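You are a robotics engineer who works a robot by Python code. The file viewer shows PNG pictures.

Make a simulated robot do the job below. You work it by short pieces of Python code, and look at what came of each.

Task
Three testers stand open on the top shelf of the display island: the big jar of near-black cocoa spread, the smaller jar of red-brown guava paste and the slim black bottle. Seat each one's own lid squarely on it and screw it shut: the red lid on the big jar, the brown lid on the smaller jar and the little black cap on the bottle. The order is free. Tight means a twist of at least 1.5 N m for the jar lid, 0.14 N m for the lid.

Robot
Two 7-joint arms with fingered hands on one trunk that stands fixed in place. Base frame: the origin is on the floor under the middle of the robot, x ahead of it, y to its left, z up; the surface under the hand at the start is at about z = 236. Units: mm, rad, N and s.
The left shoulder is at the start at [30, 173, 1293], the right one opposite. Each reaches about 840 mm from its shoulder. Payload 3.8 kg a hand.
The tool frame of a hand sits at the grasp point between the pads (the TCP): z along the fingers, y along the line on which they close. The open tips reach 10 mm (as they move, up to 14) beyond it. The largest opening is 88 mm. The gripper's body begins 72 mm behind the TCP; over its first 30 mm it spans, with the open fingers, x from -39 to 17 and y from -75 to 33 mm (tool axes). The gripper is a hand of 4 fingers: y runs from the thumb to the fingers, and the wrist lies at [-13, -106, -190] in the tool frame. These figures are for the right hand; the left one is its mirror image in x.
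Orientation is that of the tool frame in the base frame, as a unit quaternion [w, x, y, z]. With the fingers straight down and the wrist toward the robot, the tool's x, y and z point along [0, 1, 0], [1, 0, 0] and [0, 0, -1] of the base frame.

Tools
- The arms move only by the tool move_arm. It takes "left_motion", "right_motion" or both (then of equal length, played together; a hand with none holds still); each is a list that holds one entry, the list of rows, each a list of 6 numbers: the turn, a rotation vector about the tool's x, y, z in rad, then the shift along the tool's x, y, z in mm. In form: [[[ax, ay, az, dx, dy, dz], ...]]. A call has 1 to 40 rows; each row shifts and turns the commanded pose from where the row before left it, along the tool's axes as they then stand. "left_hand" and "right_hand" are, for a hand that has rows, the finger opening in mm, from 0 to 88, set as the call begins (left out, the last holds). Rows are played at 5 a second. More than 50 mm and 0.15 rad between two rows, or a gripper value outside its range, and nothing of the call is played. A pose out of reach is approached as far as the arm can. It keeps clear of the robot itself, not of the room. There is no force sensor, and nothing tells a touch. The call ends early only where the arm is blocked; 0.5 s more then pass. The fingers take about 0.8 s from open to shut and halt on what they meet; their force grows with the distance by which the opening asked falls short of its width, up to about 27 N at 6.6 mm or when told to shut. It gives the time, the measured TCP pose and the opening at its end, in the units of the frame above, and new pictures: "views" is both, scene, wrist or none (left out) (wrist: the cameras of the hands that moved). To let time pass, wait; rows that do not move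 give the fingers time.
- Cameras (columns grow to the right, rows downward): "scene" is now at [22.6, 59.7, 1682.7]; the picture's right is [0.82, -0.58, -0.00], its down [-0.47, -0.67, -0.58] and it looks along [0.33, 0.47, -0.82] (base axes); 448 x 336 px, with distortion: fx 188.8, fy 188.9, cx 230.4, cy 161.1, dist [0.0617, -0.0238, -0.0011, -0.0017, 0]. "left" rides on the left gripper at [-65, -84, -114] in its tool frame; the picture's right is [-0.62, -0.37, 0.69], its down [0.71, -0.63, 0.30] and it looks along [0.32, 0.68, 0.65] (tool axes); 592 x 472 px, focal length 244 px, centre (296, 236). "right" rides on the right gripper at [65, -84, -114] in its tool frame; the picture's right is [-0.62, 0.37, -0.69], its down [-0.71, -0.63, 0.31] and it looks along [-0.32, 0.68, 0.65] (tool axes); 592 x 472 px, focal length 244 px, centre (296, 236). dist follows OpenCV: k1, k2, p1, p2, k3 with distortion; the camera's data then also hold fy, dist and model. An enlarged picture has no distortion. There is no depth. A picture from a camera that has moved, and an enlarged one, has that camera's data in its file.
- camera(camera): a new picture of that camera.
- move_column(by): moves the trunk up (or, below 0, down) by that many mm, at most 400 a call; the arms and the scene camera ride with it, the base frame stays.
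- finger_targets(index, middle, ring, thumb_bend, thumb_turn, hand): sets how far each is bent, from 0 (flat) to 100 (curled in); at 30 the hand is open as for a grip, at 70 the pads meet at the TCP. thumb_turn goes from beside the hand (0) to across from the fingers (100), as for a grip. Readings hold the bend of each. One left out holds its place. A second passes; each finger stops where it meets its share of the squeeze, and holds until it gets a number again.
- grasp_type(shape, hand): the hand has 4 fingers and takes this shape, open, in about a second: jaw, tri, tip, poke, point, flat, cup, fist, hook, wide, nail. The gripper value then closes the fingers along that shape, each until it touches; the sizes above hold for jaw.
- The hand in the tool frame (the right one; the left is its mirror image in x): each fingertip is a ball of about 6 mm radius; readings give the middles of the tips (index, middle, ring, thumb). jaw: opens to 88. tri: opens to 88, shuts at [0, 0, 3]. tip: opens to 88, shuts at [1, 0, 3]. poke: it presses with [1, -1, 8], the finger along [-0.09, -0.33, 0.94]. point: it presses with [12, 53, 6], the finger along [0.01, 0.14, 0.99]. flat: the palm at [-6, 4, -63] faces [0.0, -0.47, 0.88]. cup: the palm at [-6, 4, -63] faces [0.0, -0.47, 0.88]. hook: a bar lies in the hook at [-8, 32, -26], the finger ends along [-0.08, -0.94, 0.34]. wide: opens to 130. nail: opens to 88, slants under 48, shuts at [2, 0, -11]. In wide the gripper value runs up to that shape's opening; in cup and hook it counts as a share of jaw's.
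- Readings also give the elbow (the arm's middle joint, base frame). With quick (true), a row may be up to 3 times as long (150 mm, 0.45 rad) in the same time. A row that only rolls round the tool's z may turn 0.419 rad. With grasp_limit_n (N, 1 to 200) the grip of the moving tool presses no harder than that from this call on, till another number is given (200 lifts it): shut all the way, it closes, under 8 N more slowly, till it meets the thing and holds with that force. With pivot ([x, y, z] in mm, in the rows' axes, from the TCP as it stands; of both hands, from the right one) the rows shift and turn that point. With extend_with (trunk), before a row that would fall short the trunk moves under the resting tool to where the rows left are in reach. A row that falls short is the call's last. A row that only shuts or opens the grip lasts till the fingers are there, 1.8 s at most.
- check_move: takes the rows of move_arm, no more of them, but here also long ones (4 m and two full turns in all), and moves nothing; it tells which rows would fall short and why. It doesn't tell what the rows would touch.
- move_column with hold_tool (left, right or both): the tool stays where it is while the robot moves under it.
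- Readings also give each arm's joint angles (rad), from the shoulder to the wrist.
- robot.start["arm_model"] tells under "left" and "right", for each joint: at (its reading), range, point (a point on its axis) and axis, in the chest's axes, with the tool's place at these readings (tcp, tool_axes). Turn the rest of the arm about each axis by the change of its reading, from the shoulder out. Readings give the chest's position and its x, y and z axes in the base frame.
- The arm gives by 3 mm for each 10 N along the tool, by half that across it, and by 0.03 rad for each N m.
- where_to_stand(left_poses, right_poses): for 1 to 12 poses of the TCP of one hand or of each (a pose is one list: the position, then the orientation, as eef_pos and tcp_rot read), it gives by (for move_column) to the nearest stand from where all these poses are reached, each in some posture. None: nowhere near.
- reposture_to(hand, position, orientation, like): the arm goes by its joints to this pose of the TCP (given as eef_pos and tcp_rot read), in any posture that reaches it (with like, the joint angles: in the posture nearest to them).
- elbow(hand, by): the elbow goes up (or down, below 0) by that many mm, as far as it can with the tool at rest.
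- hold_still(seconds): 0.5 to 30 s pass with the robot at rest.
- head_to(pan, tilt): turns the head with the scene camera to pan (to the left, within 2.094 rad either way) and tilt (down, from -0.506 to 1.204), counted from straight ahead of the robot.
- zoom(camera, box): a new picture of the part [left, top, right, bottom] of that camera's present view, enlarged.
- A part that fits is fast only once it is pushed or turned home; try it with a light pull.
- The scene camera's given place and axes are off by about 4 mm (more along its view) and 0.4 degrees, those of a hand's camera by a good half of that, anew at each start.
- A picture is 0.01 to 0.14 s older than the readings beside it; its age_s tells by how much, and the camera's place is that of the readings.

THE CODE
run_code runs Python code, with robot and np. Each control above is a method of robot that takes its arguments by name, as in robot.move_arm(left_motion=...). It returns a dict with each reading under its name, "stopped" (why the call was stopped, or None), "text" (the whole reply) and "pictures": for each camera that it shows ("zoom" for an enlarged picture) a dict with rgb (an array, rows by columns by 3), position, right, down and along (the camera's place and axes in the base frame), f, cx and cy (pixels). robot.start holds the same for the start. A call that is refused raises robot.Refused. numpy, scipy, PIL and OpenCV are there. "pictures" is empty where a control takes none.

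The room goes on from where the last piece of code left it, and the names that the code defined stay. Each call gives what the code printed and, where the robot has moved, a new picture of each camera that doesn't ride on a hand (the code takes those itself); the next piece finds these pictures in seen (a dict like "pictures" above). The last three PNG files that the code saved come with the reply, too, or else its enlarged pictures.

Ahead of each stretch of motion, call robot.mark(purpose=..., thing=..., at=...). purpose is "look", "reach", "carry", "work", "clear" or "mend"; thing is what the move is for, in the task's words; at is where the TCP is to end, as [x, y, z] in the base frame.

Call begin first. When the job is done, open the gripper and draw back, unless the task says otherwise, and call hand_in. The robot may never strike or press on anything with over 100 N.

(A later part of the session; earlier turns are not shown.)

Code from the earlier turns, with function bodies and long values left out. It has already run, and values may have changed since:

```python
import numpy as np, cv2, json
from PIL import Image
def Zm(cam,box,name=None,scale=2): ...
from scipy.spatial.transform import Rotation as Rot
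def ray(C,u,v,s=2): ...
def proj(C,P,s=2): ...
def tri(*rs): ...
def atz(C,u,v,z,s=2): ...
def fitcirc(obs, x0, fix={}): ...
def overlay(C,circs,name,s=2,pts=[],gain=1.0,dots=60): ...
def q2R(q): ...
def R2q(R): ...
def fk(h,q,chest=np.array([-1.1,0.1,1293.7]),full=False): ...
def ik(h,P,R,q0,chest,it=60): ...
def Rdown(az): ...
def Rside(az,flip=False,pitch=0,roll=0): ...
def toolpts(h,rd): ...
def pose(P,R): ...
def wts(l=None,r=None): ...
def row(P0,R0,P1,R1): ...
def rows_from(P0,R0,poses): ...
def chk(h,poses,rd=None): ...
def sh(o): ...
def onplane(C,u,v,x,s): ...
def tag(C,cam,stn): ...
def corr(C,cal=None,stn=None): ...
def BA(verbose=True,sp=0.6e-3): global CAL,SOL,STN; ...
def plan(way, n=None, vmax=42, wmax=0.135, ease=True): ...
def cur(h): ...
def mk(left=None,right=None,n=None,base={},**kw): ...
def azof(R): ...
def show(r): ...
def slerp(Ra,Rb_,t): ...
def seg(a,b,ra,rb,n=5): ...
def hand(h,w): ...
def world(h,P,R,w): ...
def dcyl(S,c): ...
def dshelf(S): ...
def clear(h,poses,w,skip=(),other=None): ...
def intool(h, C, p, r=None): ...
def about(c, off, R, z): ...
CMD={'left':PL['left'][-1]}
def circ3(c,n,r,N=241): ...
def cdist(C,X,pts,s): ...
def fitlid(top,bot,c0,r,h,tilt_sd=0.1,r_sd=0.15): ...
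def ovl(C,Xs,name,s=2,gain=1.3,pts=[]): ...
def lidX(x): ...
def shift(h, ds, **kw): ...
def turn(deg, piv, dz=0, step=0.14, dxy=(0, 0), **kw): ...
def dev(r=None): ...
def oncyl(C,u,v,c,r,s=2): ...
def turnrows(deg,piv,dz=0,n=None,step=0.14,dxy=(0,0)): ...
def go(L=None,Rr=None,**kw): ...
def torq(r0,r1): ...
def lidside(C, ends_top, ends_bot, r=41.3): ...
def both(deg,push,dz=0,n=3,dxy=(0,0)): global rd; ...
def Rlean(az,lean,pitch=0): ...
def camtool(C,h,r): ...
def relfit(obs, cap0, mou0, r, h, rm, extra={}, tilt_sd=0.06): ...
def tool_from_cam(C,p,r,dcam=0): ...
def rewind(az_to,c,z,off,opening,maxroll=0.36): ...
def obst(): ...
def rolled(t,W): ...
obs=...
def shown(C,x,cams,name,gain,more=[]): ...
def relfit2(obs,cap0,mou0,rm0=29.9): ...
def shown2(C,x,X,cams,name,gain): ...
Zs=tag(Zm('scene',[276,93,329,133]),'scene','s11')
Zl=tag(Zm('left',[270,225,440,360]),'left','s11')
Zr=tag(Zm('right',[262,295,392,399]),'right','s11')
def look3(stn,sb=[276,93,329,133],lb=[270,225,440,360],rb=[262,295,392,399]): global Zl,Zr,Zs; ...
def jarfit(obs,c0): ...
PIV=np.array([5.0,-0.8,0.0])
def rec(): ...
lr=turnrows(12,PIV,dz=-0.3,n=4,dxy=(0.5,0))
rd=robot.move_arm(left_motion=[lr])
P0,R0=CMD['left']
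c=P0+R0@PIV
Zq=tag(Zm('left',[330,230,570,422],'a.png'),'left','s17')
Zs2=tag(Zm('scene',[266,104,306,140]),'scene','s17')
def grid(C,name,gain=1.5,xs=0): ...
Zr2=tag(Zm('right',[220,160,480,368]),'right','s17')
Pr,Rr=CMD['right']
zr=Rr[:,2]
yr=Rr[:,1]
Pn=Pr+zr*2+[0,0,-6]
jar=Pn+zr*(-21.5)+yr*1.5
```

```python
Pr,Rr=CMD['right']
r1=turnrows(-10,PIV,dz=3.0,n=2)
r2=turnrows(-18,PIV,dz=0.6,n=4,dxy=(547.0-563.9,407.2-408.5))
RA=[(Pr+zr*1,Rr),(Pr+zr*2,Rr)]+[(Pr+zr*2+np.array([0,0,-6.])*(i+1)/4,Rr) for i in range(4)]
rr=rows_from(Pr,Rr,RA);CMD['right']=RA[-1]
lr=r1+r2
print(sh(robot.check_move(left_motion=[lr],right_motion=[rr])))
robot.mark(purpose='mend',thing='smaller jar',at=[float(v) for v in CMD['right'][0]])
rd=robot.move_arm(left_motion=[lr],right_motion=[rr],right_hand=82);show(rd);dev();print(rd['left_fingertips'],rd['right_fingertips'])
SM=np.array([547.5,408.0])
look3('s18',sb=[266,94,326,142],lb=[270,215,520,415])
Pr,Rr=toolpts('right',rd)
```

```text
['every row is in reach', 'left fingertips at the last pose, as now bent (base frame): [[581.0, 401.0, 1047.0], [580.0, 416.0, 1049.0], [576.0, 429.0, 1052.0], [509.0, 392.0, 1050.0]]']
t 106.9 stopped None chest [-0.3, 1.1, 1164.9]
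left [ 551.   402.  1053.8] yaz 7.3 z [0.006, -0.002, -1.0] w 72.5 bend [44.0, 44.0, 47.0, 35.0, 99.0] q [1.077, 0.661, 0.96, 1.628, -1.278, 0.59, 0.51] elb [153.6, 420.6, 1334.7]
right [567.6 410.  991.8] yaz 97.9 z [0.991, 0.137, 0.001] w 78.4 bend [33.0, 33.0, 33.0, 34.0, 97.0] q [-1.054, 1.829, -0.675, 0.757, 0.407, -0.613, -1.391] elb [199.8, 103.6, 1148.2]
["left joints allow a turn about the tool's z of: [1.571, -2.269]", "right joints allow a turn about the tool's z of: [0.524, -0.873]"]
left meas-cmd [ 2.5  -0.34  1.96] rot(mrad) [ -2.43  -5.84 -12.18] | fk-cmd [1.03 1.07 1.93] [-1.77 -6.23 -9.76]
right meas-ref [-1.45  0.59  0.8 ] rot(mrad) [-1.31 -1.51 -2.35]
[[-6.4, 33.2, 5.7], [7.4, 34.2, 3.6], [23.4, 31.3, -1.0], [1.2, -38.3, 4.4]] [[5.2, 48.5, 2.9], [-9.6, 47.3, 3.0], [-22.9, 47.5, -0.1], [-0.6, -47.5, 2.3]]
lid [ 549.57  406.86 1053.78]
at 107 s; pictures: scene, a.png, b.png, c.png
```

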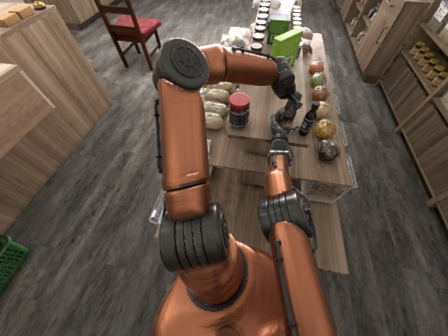

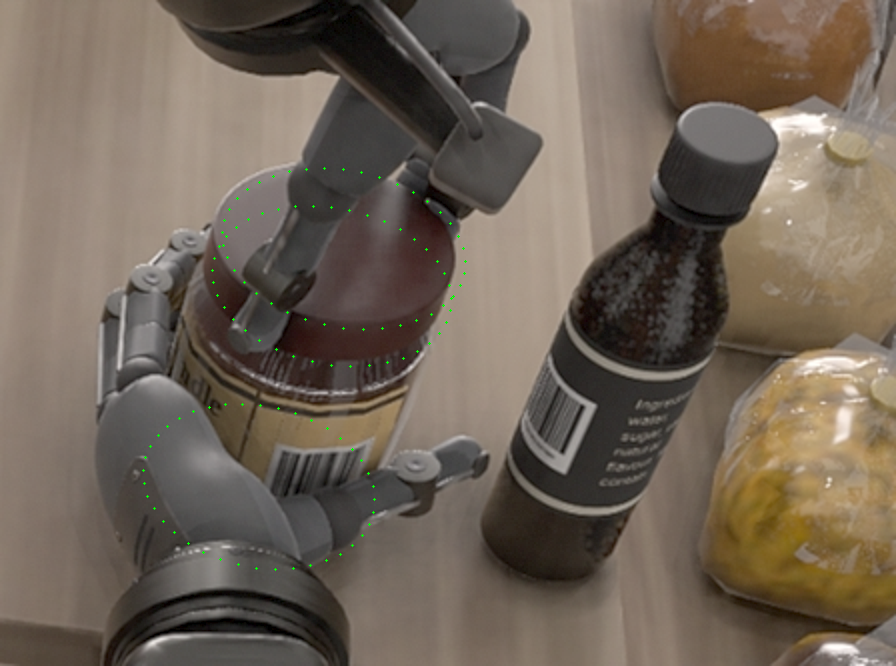

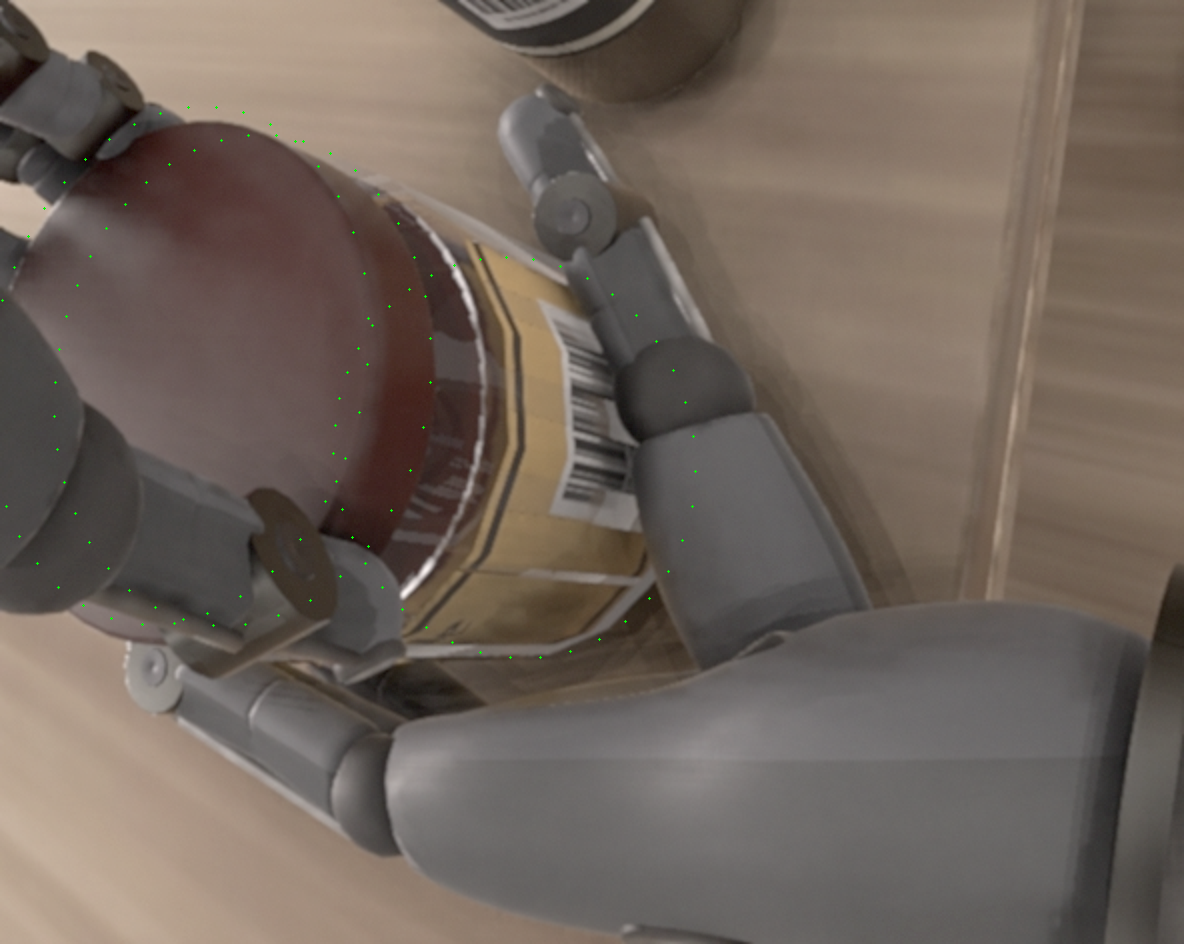

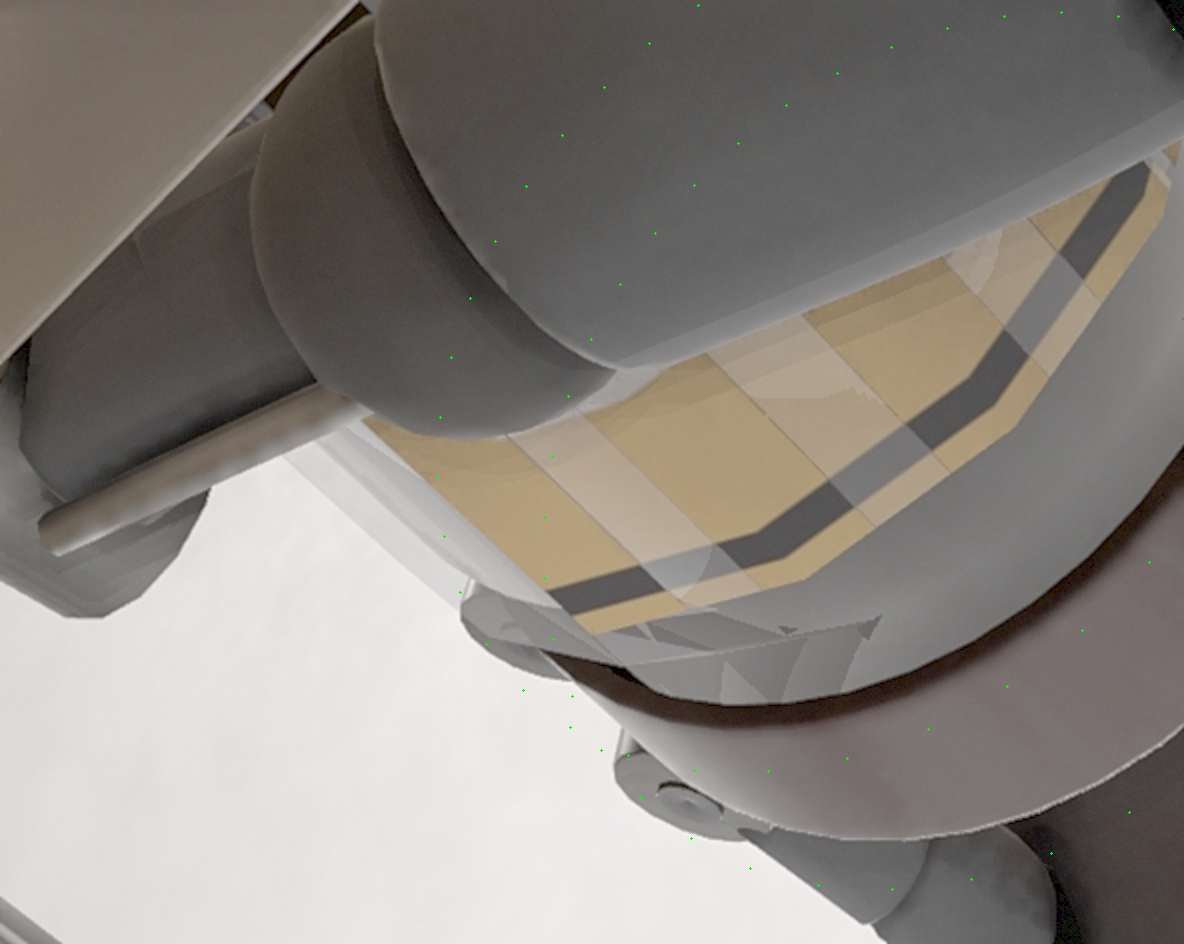

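```python
robot.mark(purpose='reach',thing='smaller jar',at=[float(v) for v in CMD['right'][0]])
lr=turnrows(3,PIV,dz=-0.5,n=6,dxy=(0.6,0))
rd=robot.move_arm(left_motion=[lr],right_motion=[[[0.]*6]*6],right_hand=0);show(rd);dev();print(rd['left_fingertips'],rd['right_fingertips'])
look3('s19',sb=[266,94,326,142],lb=[270,215,520,415],rb=[262,260,462,420]);rec()
```

```text
t 108.5 stopped None chest [-0.2, 0.9, 1164.9]
left [ 551.4  403.7 1051.7] yaz 4.8 z [0.002, -0.004, -1.0] w 72.6 bend [43.0, 44.0, 48.0, 35.0, 97.0] q [1.094, 0.684, 0.991, 1.607, -1.236, 0.604, 0.412] elb [156.5, 427.1, 1324.2]
right [567.9 409.9 990.6] yaz 97.6 z [0.991, 0.133, -0.004] w 60.8 bend [38.0, 45.0, 44.0, 42.0, 99.0] q [-1.052, 1.831, -0.674, 0.754, 0.412, -0.609, -1.395] elb [198.2, 102.0, 1148.2]
["left joints allow a turn about the tool's z of: [1.396, -2.269]", "right joints allow a turn about the tool's z of: [0.524, -0.873]"]
left meas-cmd [2.55 1.43 0.36] rot(mrad) [-4.18 -1.6  -3.67] | fk-cmd [1.69 0.87 2.27] [-3.46 -1.79 -5.32]
right meas-ref [-1.15  0.49 -0.4 ] rot(mrad) [-0.3   4.23 -6.58]
[[-5.5, 33.0, 5.7], [9.6, 34.3, 3.7], [23.4, 31.3, -1.0], [-2.8, -40.0, 4.0]] [[4.8, 40.8, 2.4], [-9.1, 32.4, 4.6], [-22.6, 35.7, 0.0], [1.3, -34.8, 2.4]]
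lid [ 550.19  408.62 1051.68]
torque L 0.11 (fk 0.06) R 0.02
at 109 s; pictures: scene, a.png, b.png, c.png
```

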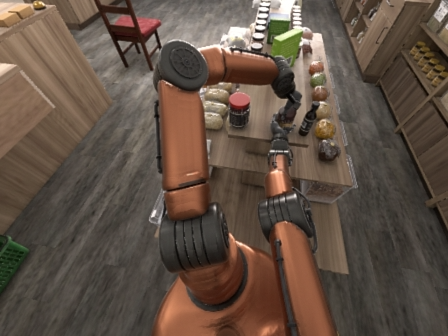

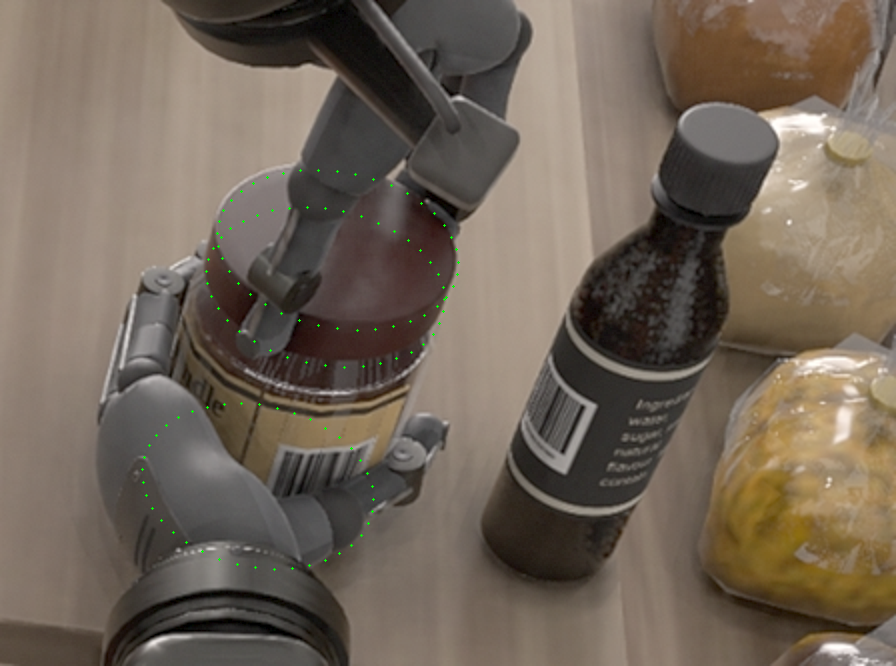

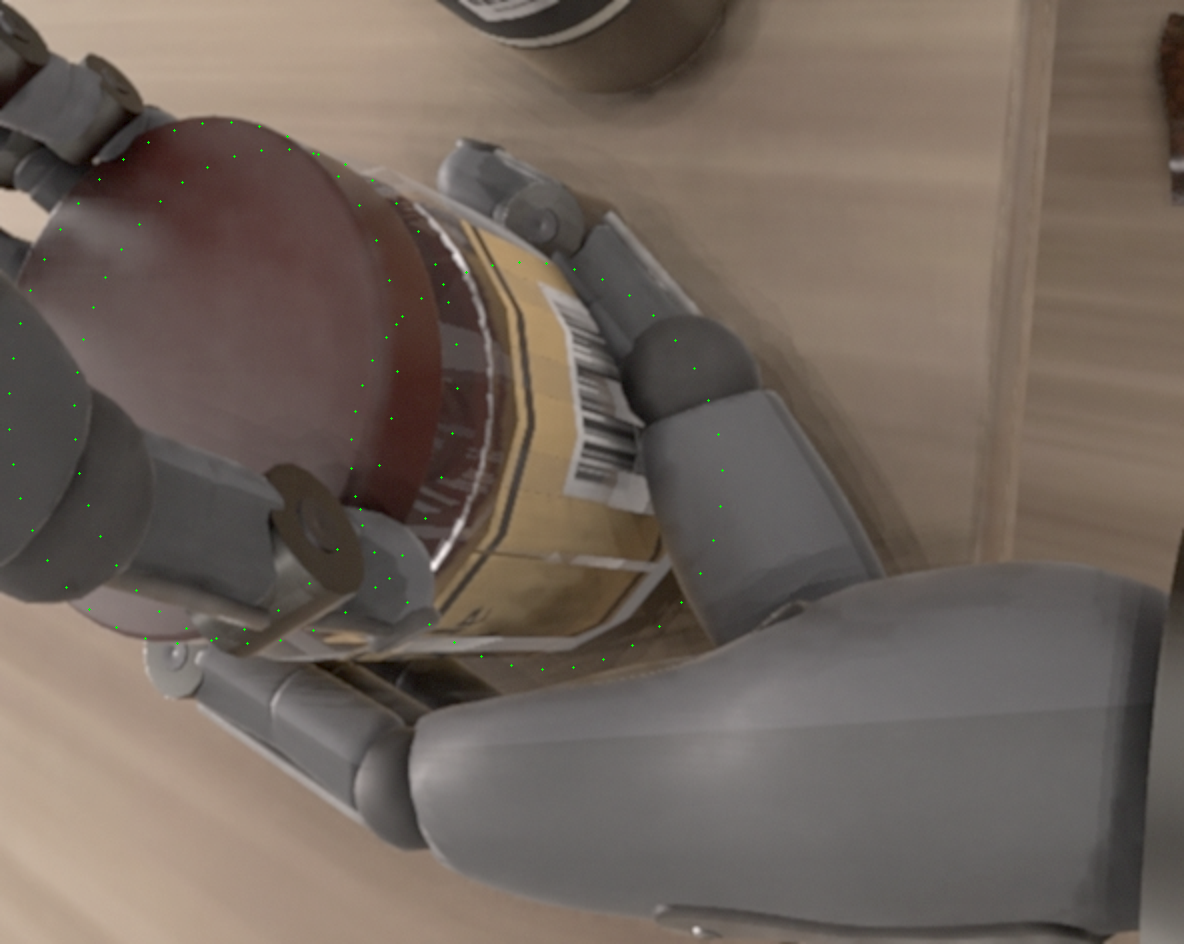

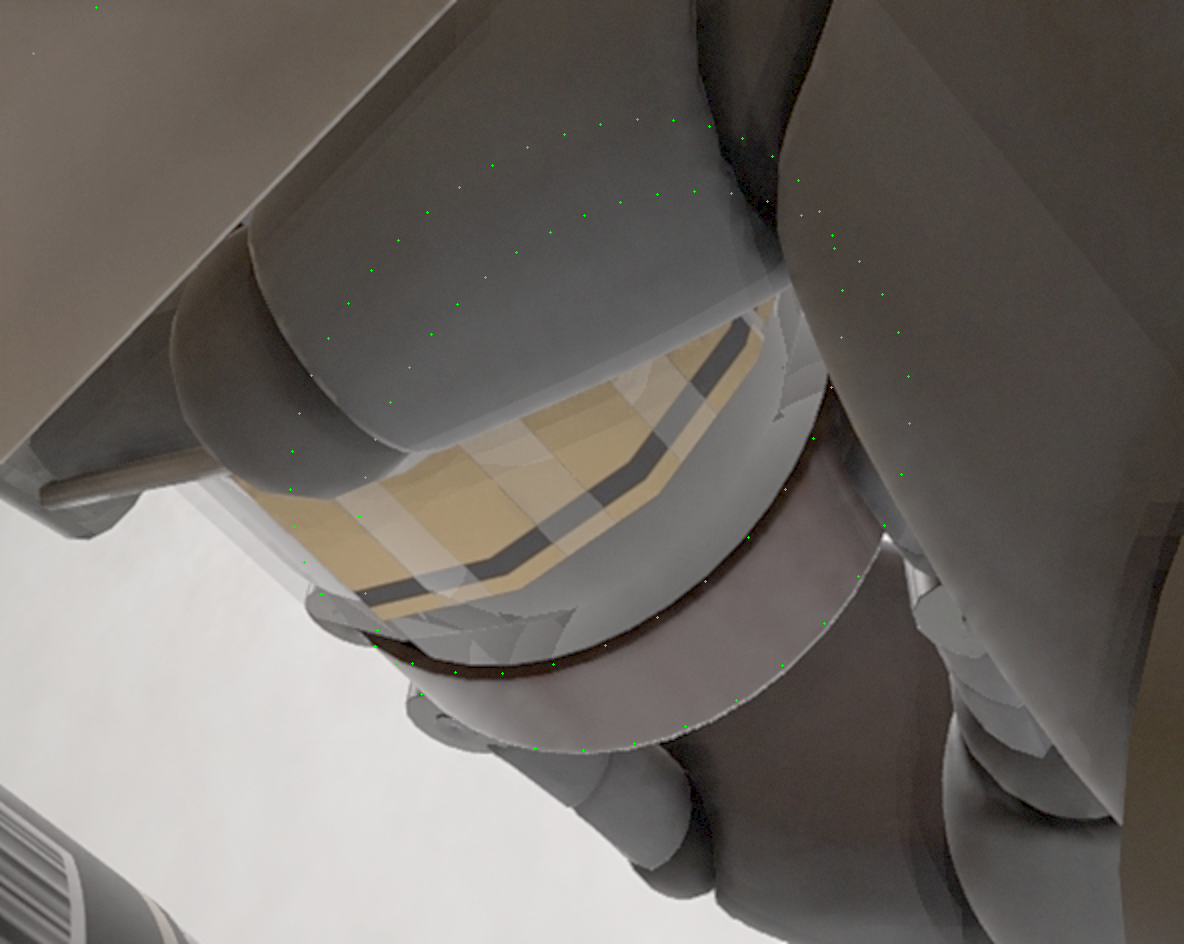

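```python
lr=turnrows(24,PIV,dz=-0.5,n=6,dxy=(0.5,0.3))
robot.mark(purpose='work',thing='brown lid',at=[float(v) for v in CMD['left'][0]])
rd=robot.move_arm(left_motion=[lr]);show(rd);dev();print(rd['left_fingertips'],rd['right_fingertips'])
look3('s20',sb=[266,94,326,142],lb=[270,215,520,415],rb=[262,260,462,420]);rec()
```

```text
t 110.2 stopped None chest [-0.8, -0.2, 1161.9]
left [ 549.9  403.6 1052.2] yaz -17.7 z [0.006, -0.008, -1.0] w 71.9 bend [42.0, 45.0, 49.0, 35.0, 93.0] q [1.206, 0.88, 1.243, 1.459, -1.018, 0.789, -0.265] elb [152.4, 456.1, 1272.3]
right [567.9 406.3 991.9] yaz 96.1 z [0.994, 0.106, -0.003] w 59.9 bend [40.0, 46.0, 44.0, 41.0, 100.0] q [-1.063, 1.827, -0.674, 0.764, 0.469, -0.609, -1.436] elb [198.7, 103.0, 1150.2]
["left joints allow a turn about the tool's z of: [1.047, -2.793]"]
left meas-cmd [2.66 1.11 1.36] rot(mrad) [-8.14 -5.8  22.36] | fk-cmd [0.78 1.25 0.29] [-10.53  -6.76  21.47]
right meas-ref [-1.15 -3.11  0.9 ] rot(mrad) [  1.21   2.92 -33.49]
[[-3.2, 33.4, 5.6], [12.1, 32.9, 3.4], [22.2, 29.7, 0.3], [-12.0, -37.9, 3.9]] [[5.3, 39.3, 3.0], [-8.7, 31.9, 4.0], [-22.6, 35.1, 0.4], [-0.9, -34.4, 3.2]]
lid [ 550.66  408.61 1052.16]
torque L 0.98 (fk 0.95) R 0.92
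at 110 s; pictures: scene, a.png, b.png, c.png
```

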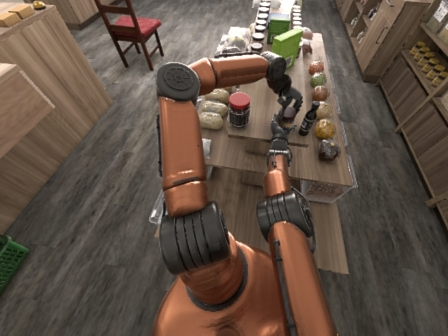

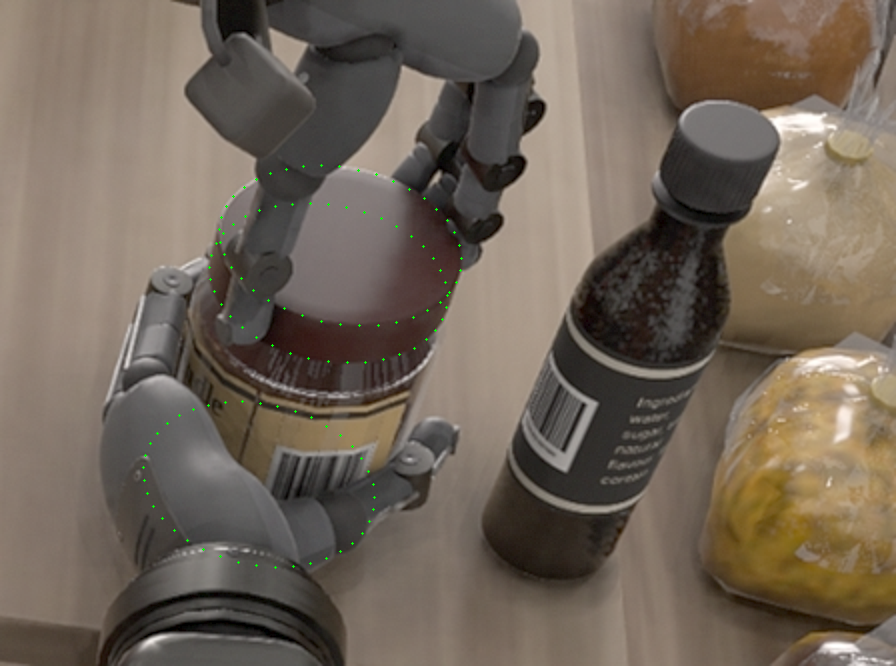

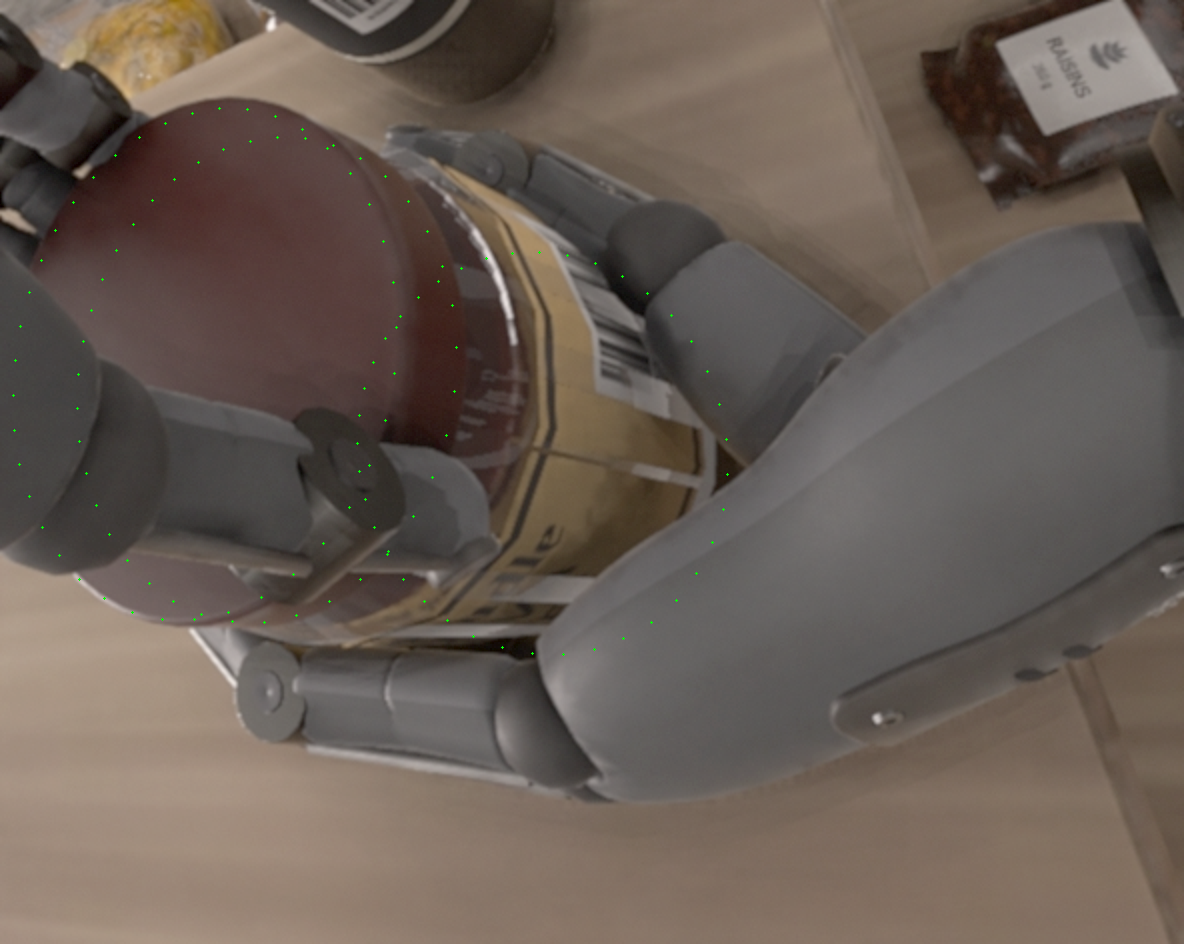

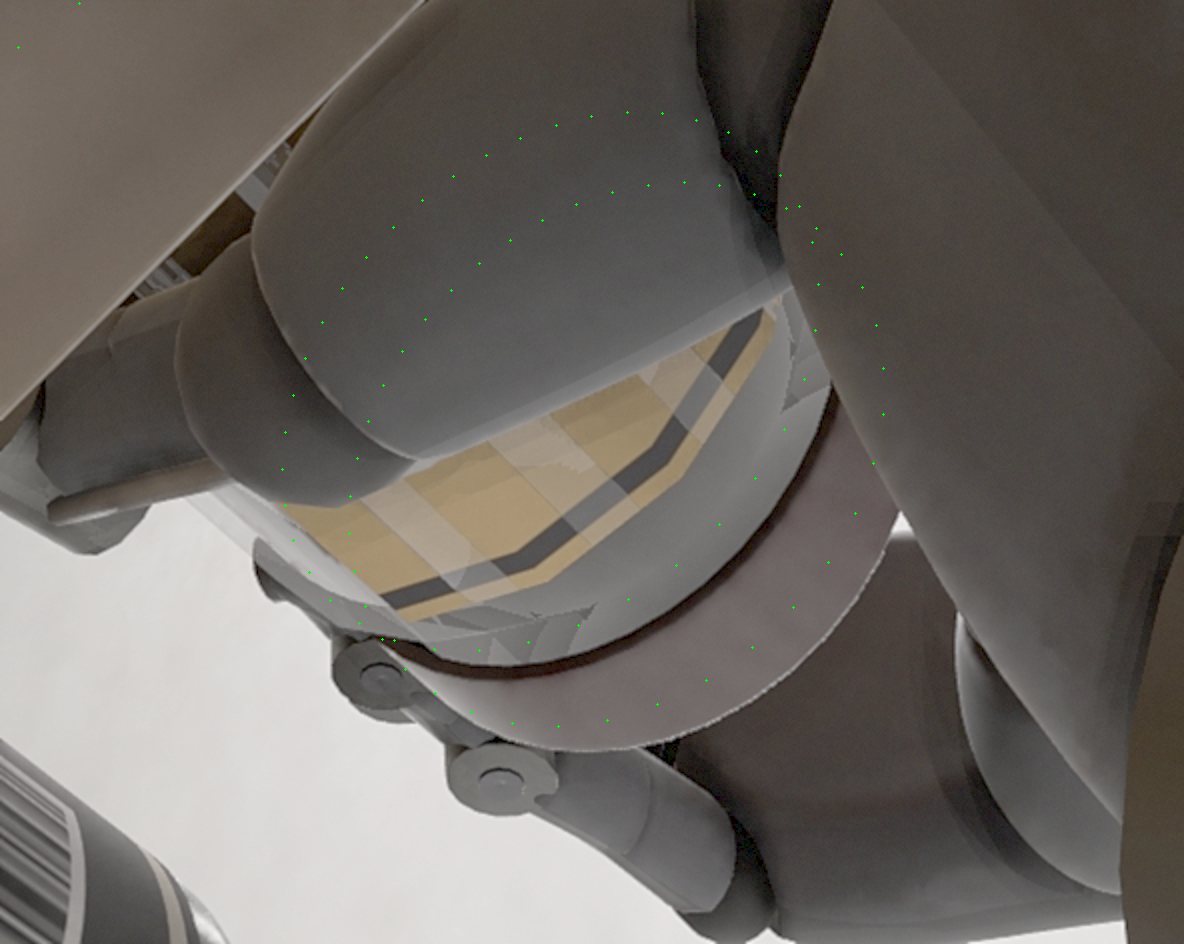

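```python
lr=turnrows(10,PIV,dz=-0.2,n=5,dxy=(0.3,-0.5))
rd=robot.move_arm(left_motion=[lr]);show(rd);dev();print(rd['left_fingertips'],rd['right_fingertips'])
look3('s21',sb=[266,94,326,142],lb=[270,215,520,415],rb=[262,260,462,420]);rec()
```

```text
t 111.7 stopped None chest [-0.7, -0.5, 1161.9]
left [ 548.4  399.7 1053.7] yaz -28.0 z [-0.002, -0.008, -1.0] w 71.7 bend [45.0, 44.0, 47.0, 36.0, 97.0] q [1.189, 0.949, 1.304, 1.372, -0.953, 0.918, -0.506] elb [159.0, 455.0, 1249.9]
right [569.5 407.9 989.9] yaz 96.3 z [0.994, 0.11, 0.001] w 60.3 bend [40.0, 45.0, 44.0, 41.0, 100.0] q [-1.061, 1.829, -0.677, 0.754, 0.466, -0.599, -1.442] elb [199.2, 104.1, 1147.9]
["left joints allow a turn about the tool's z of: [0.873, -2.967]"]
left meas-cmd [ 1.71 -2.52  3.06] rot(mrad) [-8.22  2.13 17.7 ] | fk-cmd [ 0.59 -2.59  1.52] [-7.23  1.14 17.98]
right meas-ref [ 0.45 -1.51 -1.1 ] rot(mrad) [ -5.54  -1.8  -29.33]
[[-7.6, 30.6, 5.8], [7.6, 33.9, 4.4], [21.8, 31.9, -0.5], [-7.3, -37.2, 4.1]] [[6.7, 38.8, 3.8], [-8.7, 33.5, 3.9], [-22.9, 35.1, 0.0], [-2.9, -34.2, 1.7]]
lid [ 550.04  404.49 1053.66]
torque L 0.82 (fk 0.83) R 0.78
at 112 s; pictures: scene, a.png, b.png, c.png
```

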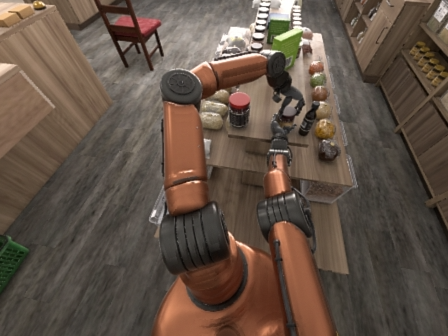

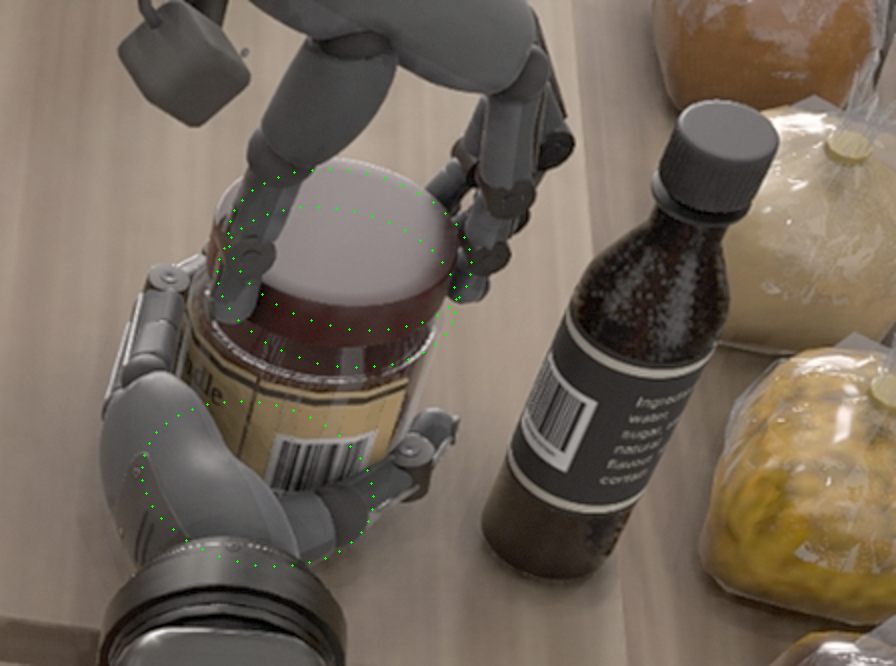

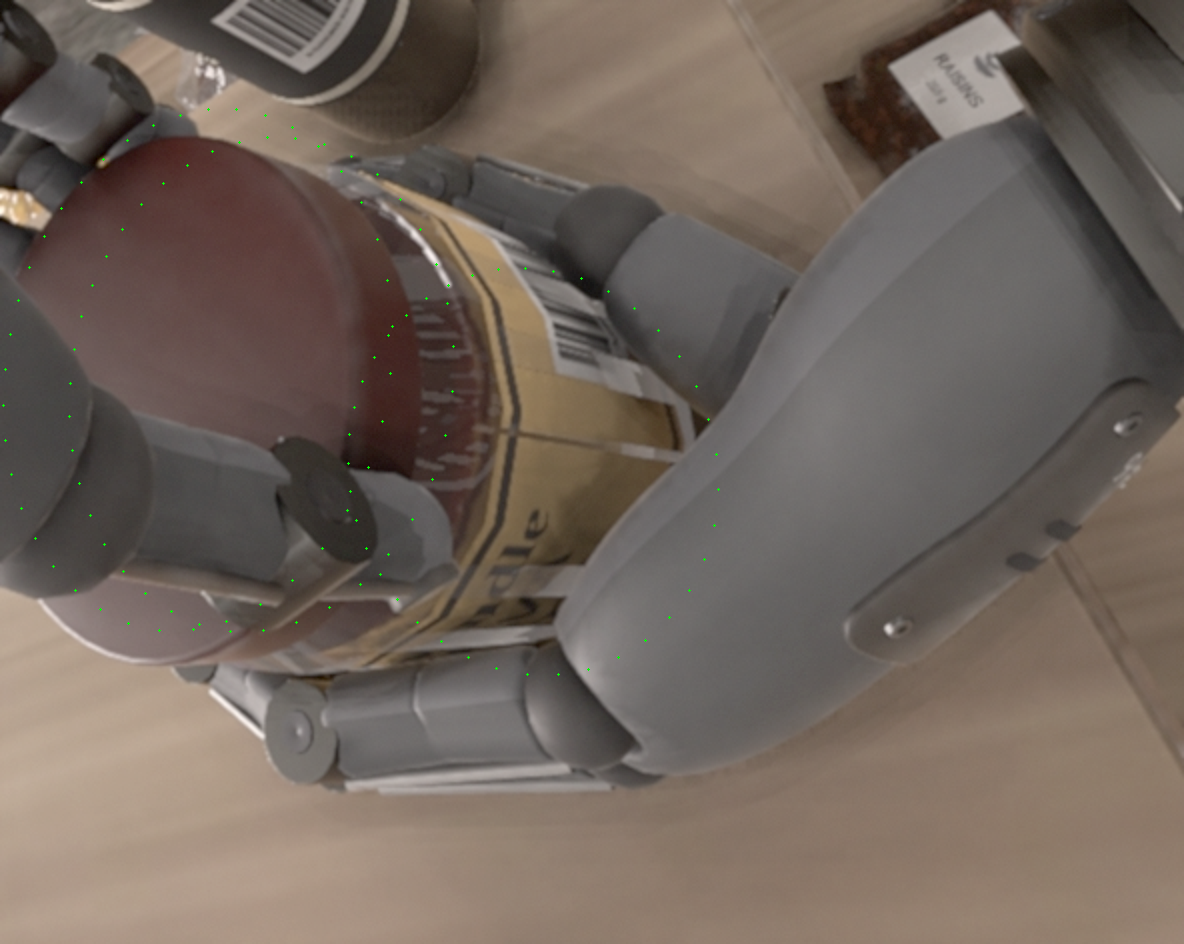

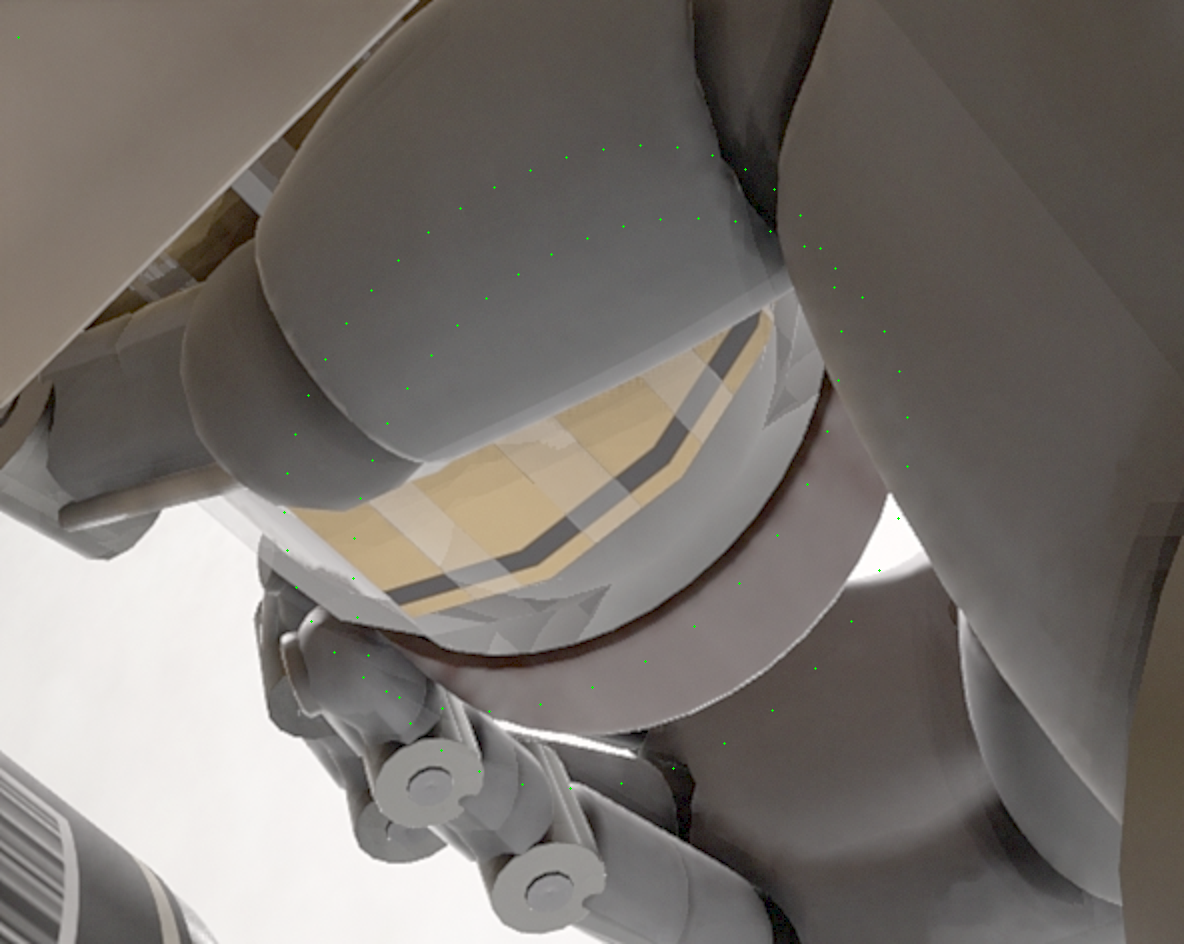

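```python
import linecache
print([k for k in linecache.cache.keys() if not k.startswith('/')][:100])
print(both.__code__.co_filename, rewind.__code__.co_filename)
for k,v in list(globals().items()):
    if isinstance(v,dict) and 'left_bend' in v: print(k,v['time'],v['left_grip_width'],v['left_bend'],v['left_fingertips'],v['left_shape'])
```

```text
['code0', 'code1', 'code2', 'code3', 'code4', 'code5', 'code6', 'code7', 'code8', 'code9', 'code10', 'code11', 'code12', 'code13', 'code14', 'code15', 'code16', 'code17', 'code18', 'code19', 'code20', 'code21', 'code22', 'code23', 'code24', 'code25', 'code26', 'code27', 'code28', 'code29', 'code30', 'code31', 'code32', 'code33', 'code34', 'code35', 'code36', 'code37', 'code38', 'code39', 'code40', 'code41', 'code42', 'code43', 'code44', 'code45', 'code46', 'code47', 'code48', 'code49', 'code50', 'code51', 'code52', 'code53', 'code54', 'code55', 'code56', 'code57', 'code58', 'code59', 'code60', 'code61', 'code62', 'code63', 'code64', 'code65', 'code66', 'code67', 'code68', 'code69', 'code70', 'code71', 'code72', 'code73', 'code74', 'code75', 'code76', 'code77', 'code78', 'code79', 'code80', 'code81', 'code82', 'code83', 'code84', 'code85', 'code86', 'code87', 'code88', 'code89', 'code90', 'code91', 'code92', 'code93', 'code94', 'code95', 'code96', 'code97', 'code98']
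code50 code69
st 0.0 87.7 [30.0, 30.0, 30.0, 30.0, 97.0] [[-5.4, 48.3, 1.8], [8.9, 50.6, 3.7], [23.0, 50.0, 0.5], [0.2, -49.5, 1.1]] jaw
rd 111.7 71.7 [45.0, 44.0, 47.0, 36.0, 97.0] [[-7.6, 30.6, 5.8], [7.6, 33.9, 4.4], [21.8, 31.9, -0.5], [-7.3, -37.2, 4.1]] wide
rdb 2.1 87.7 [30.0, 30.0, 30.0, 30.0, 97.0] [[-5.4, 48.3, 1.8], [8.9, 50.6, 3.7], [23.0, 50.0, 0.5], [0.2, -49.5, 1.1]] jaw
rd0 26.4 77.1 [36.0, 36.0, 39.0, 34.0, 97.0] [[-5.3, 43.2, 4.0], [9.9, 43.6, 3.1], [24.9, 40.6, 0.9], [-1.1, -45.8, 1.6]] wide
at 112 s; pictures: none, as the robot has not moved
```

```python
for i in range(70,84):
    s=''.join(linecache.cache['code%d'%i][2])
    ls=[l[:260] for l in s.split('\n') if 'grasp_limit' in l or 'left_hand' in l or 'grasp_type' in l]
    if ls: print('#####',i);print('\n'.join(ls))
obsL=[(Zl,{'top':[(85,180),(130,148),(190,137),(250,155),(310,225),(345,310),(358,390),(42,600),(90,643),(160,662),(30,250)],
           'bot':[(350,205),(395,270),(418,360),(418,450)],'base':[(685,405),(697,440)]}),
      (Zr,{'bot':[(385,632),(430,658),(500,669),(600,650),(690,597),(760,525),(815,430)],'top':[(480,708),(540,729),(610,733),(700,712),(780,660),(845,585),(885,505)]}),
      (Zs,{'top':[(216,215),(232,180),(340,158),(400,175),(445,210),(460,250),(440,285),(380,304),(300,299)],'bot':[(207,255),(270,333),(330,345),(390,340),(435,315)]})]
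x,X,cams=jarfit(obsL,[551,410,1054])
shown2(Zs,x,X,cams,'a.png',1.5);shown2(Zl,x,X,cams,'b.png',1.5);shown2(Zr,x,X,cams,'c.png',2)
P,R=toolpts('left',rd);print('lid top in tool',R.T@(x[:3]-P),'normal',R.T@np.array([x[3],x[4],1]))
P,R=toolpts('right',rd);print('jar in right',R.T@(x[:3]-62*np.array([x[3],x[4],1])-P))
```

```text
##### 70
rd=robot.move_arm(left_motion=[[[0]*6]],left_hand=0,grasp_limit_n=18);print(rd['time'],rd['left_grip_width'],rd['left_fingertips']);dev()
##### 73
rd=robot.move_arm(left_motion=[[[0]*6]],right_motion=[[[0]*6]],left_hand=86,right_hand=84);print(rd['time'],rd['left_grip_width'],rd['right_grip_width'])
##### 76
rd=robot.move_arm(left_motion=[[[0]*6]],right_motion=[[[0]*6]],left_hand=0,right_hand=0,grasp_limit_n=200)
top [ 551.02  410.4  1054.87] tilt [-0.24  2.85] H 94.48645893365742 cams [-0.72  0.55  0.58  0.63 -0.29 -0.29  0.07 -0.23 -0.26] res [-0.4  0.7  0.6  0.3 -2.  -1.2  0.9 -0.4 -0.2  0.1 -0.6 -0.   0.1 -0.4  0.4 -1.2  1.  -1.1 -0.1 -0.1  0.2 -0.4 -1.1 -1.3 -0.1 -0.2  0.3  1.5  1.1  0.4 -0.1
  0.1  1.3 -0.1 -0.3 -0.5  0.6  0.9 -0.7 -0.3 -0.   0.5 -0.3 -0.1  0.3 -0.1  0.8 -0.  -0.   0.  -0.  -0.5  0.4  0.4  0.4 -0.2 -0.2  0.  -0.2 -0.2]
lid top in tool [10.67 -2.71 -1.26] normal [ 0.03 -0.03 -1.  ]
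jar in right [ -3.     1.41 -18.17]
at 112 s; pictures: a.png, b.png, c.png
```

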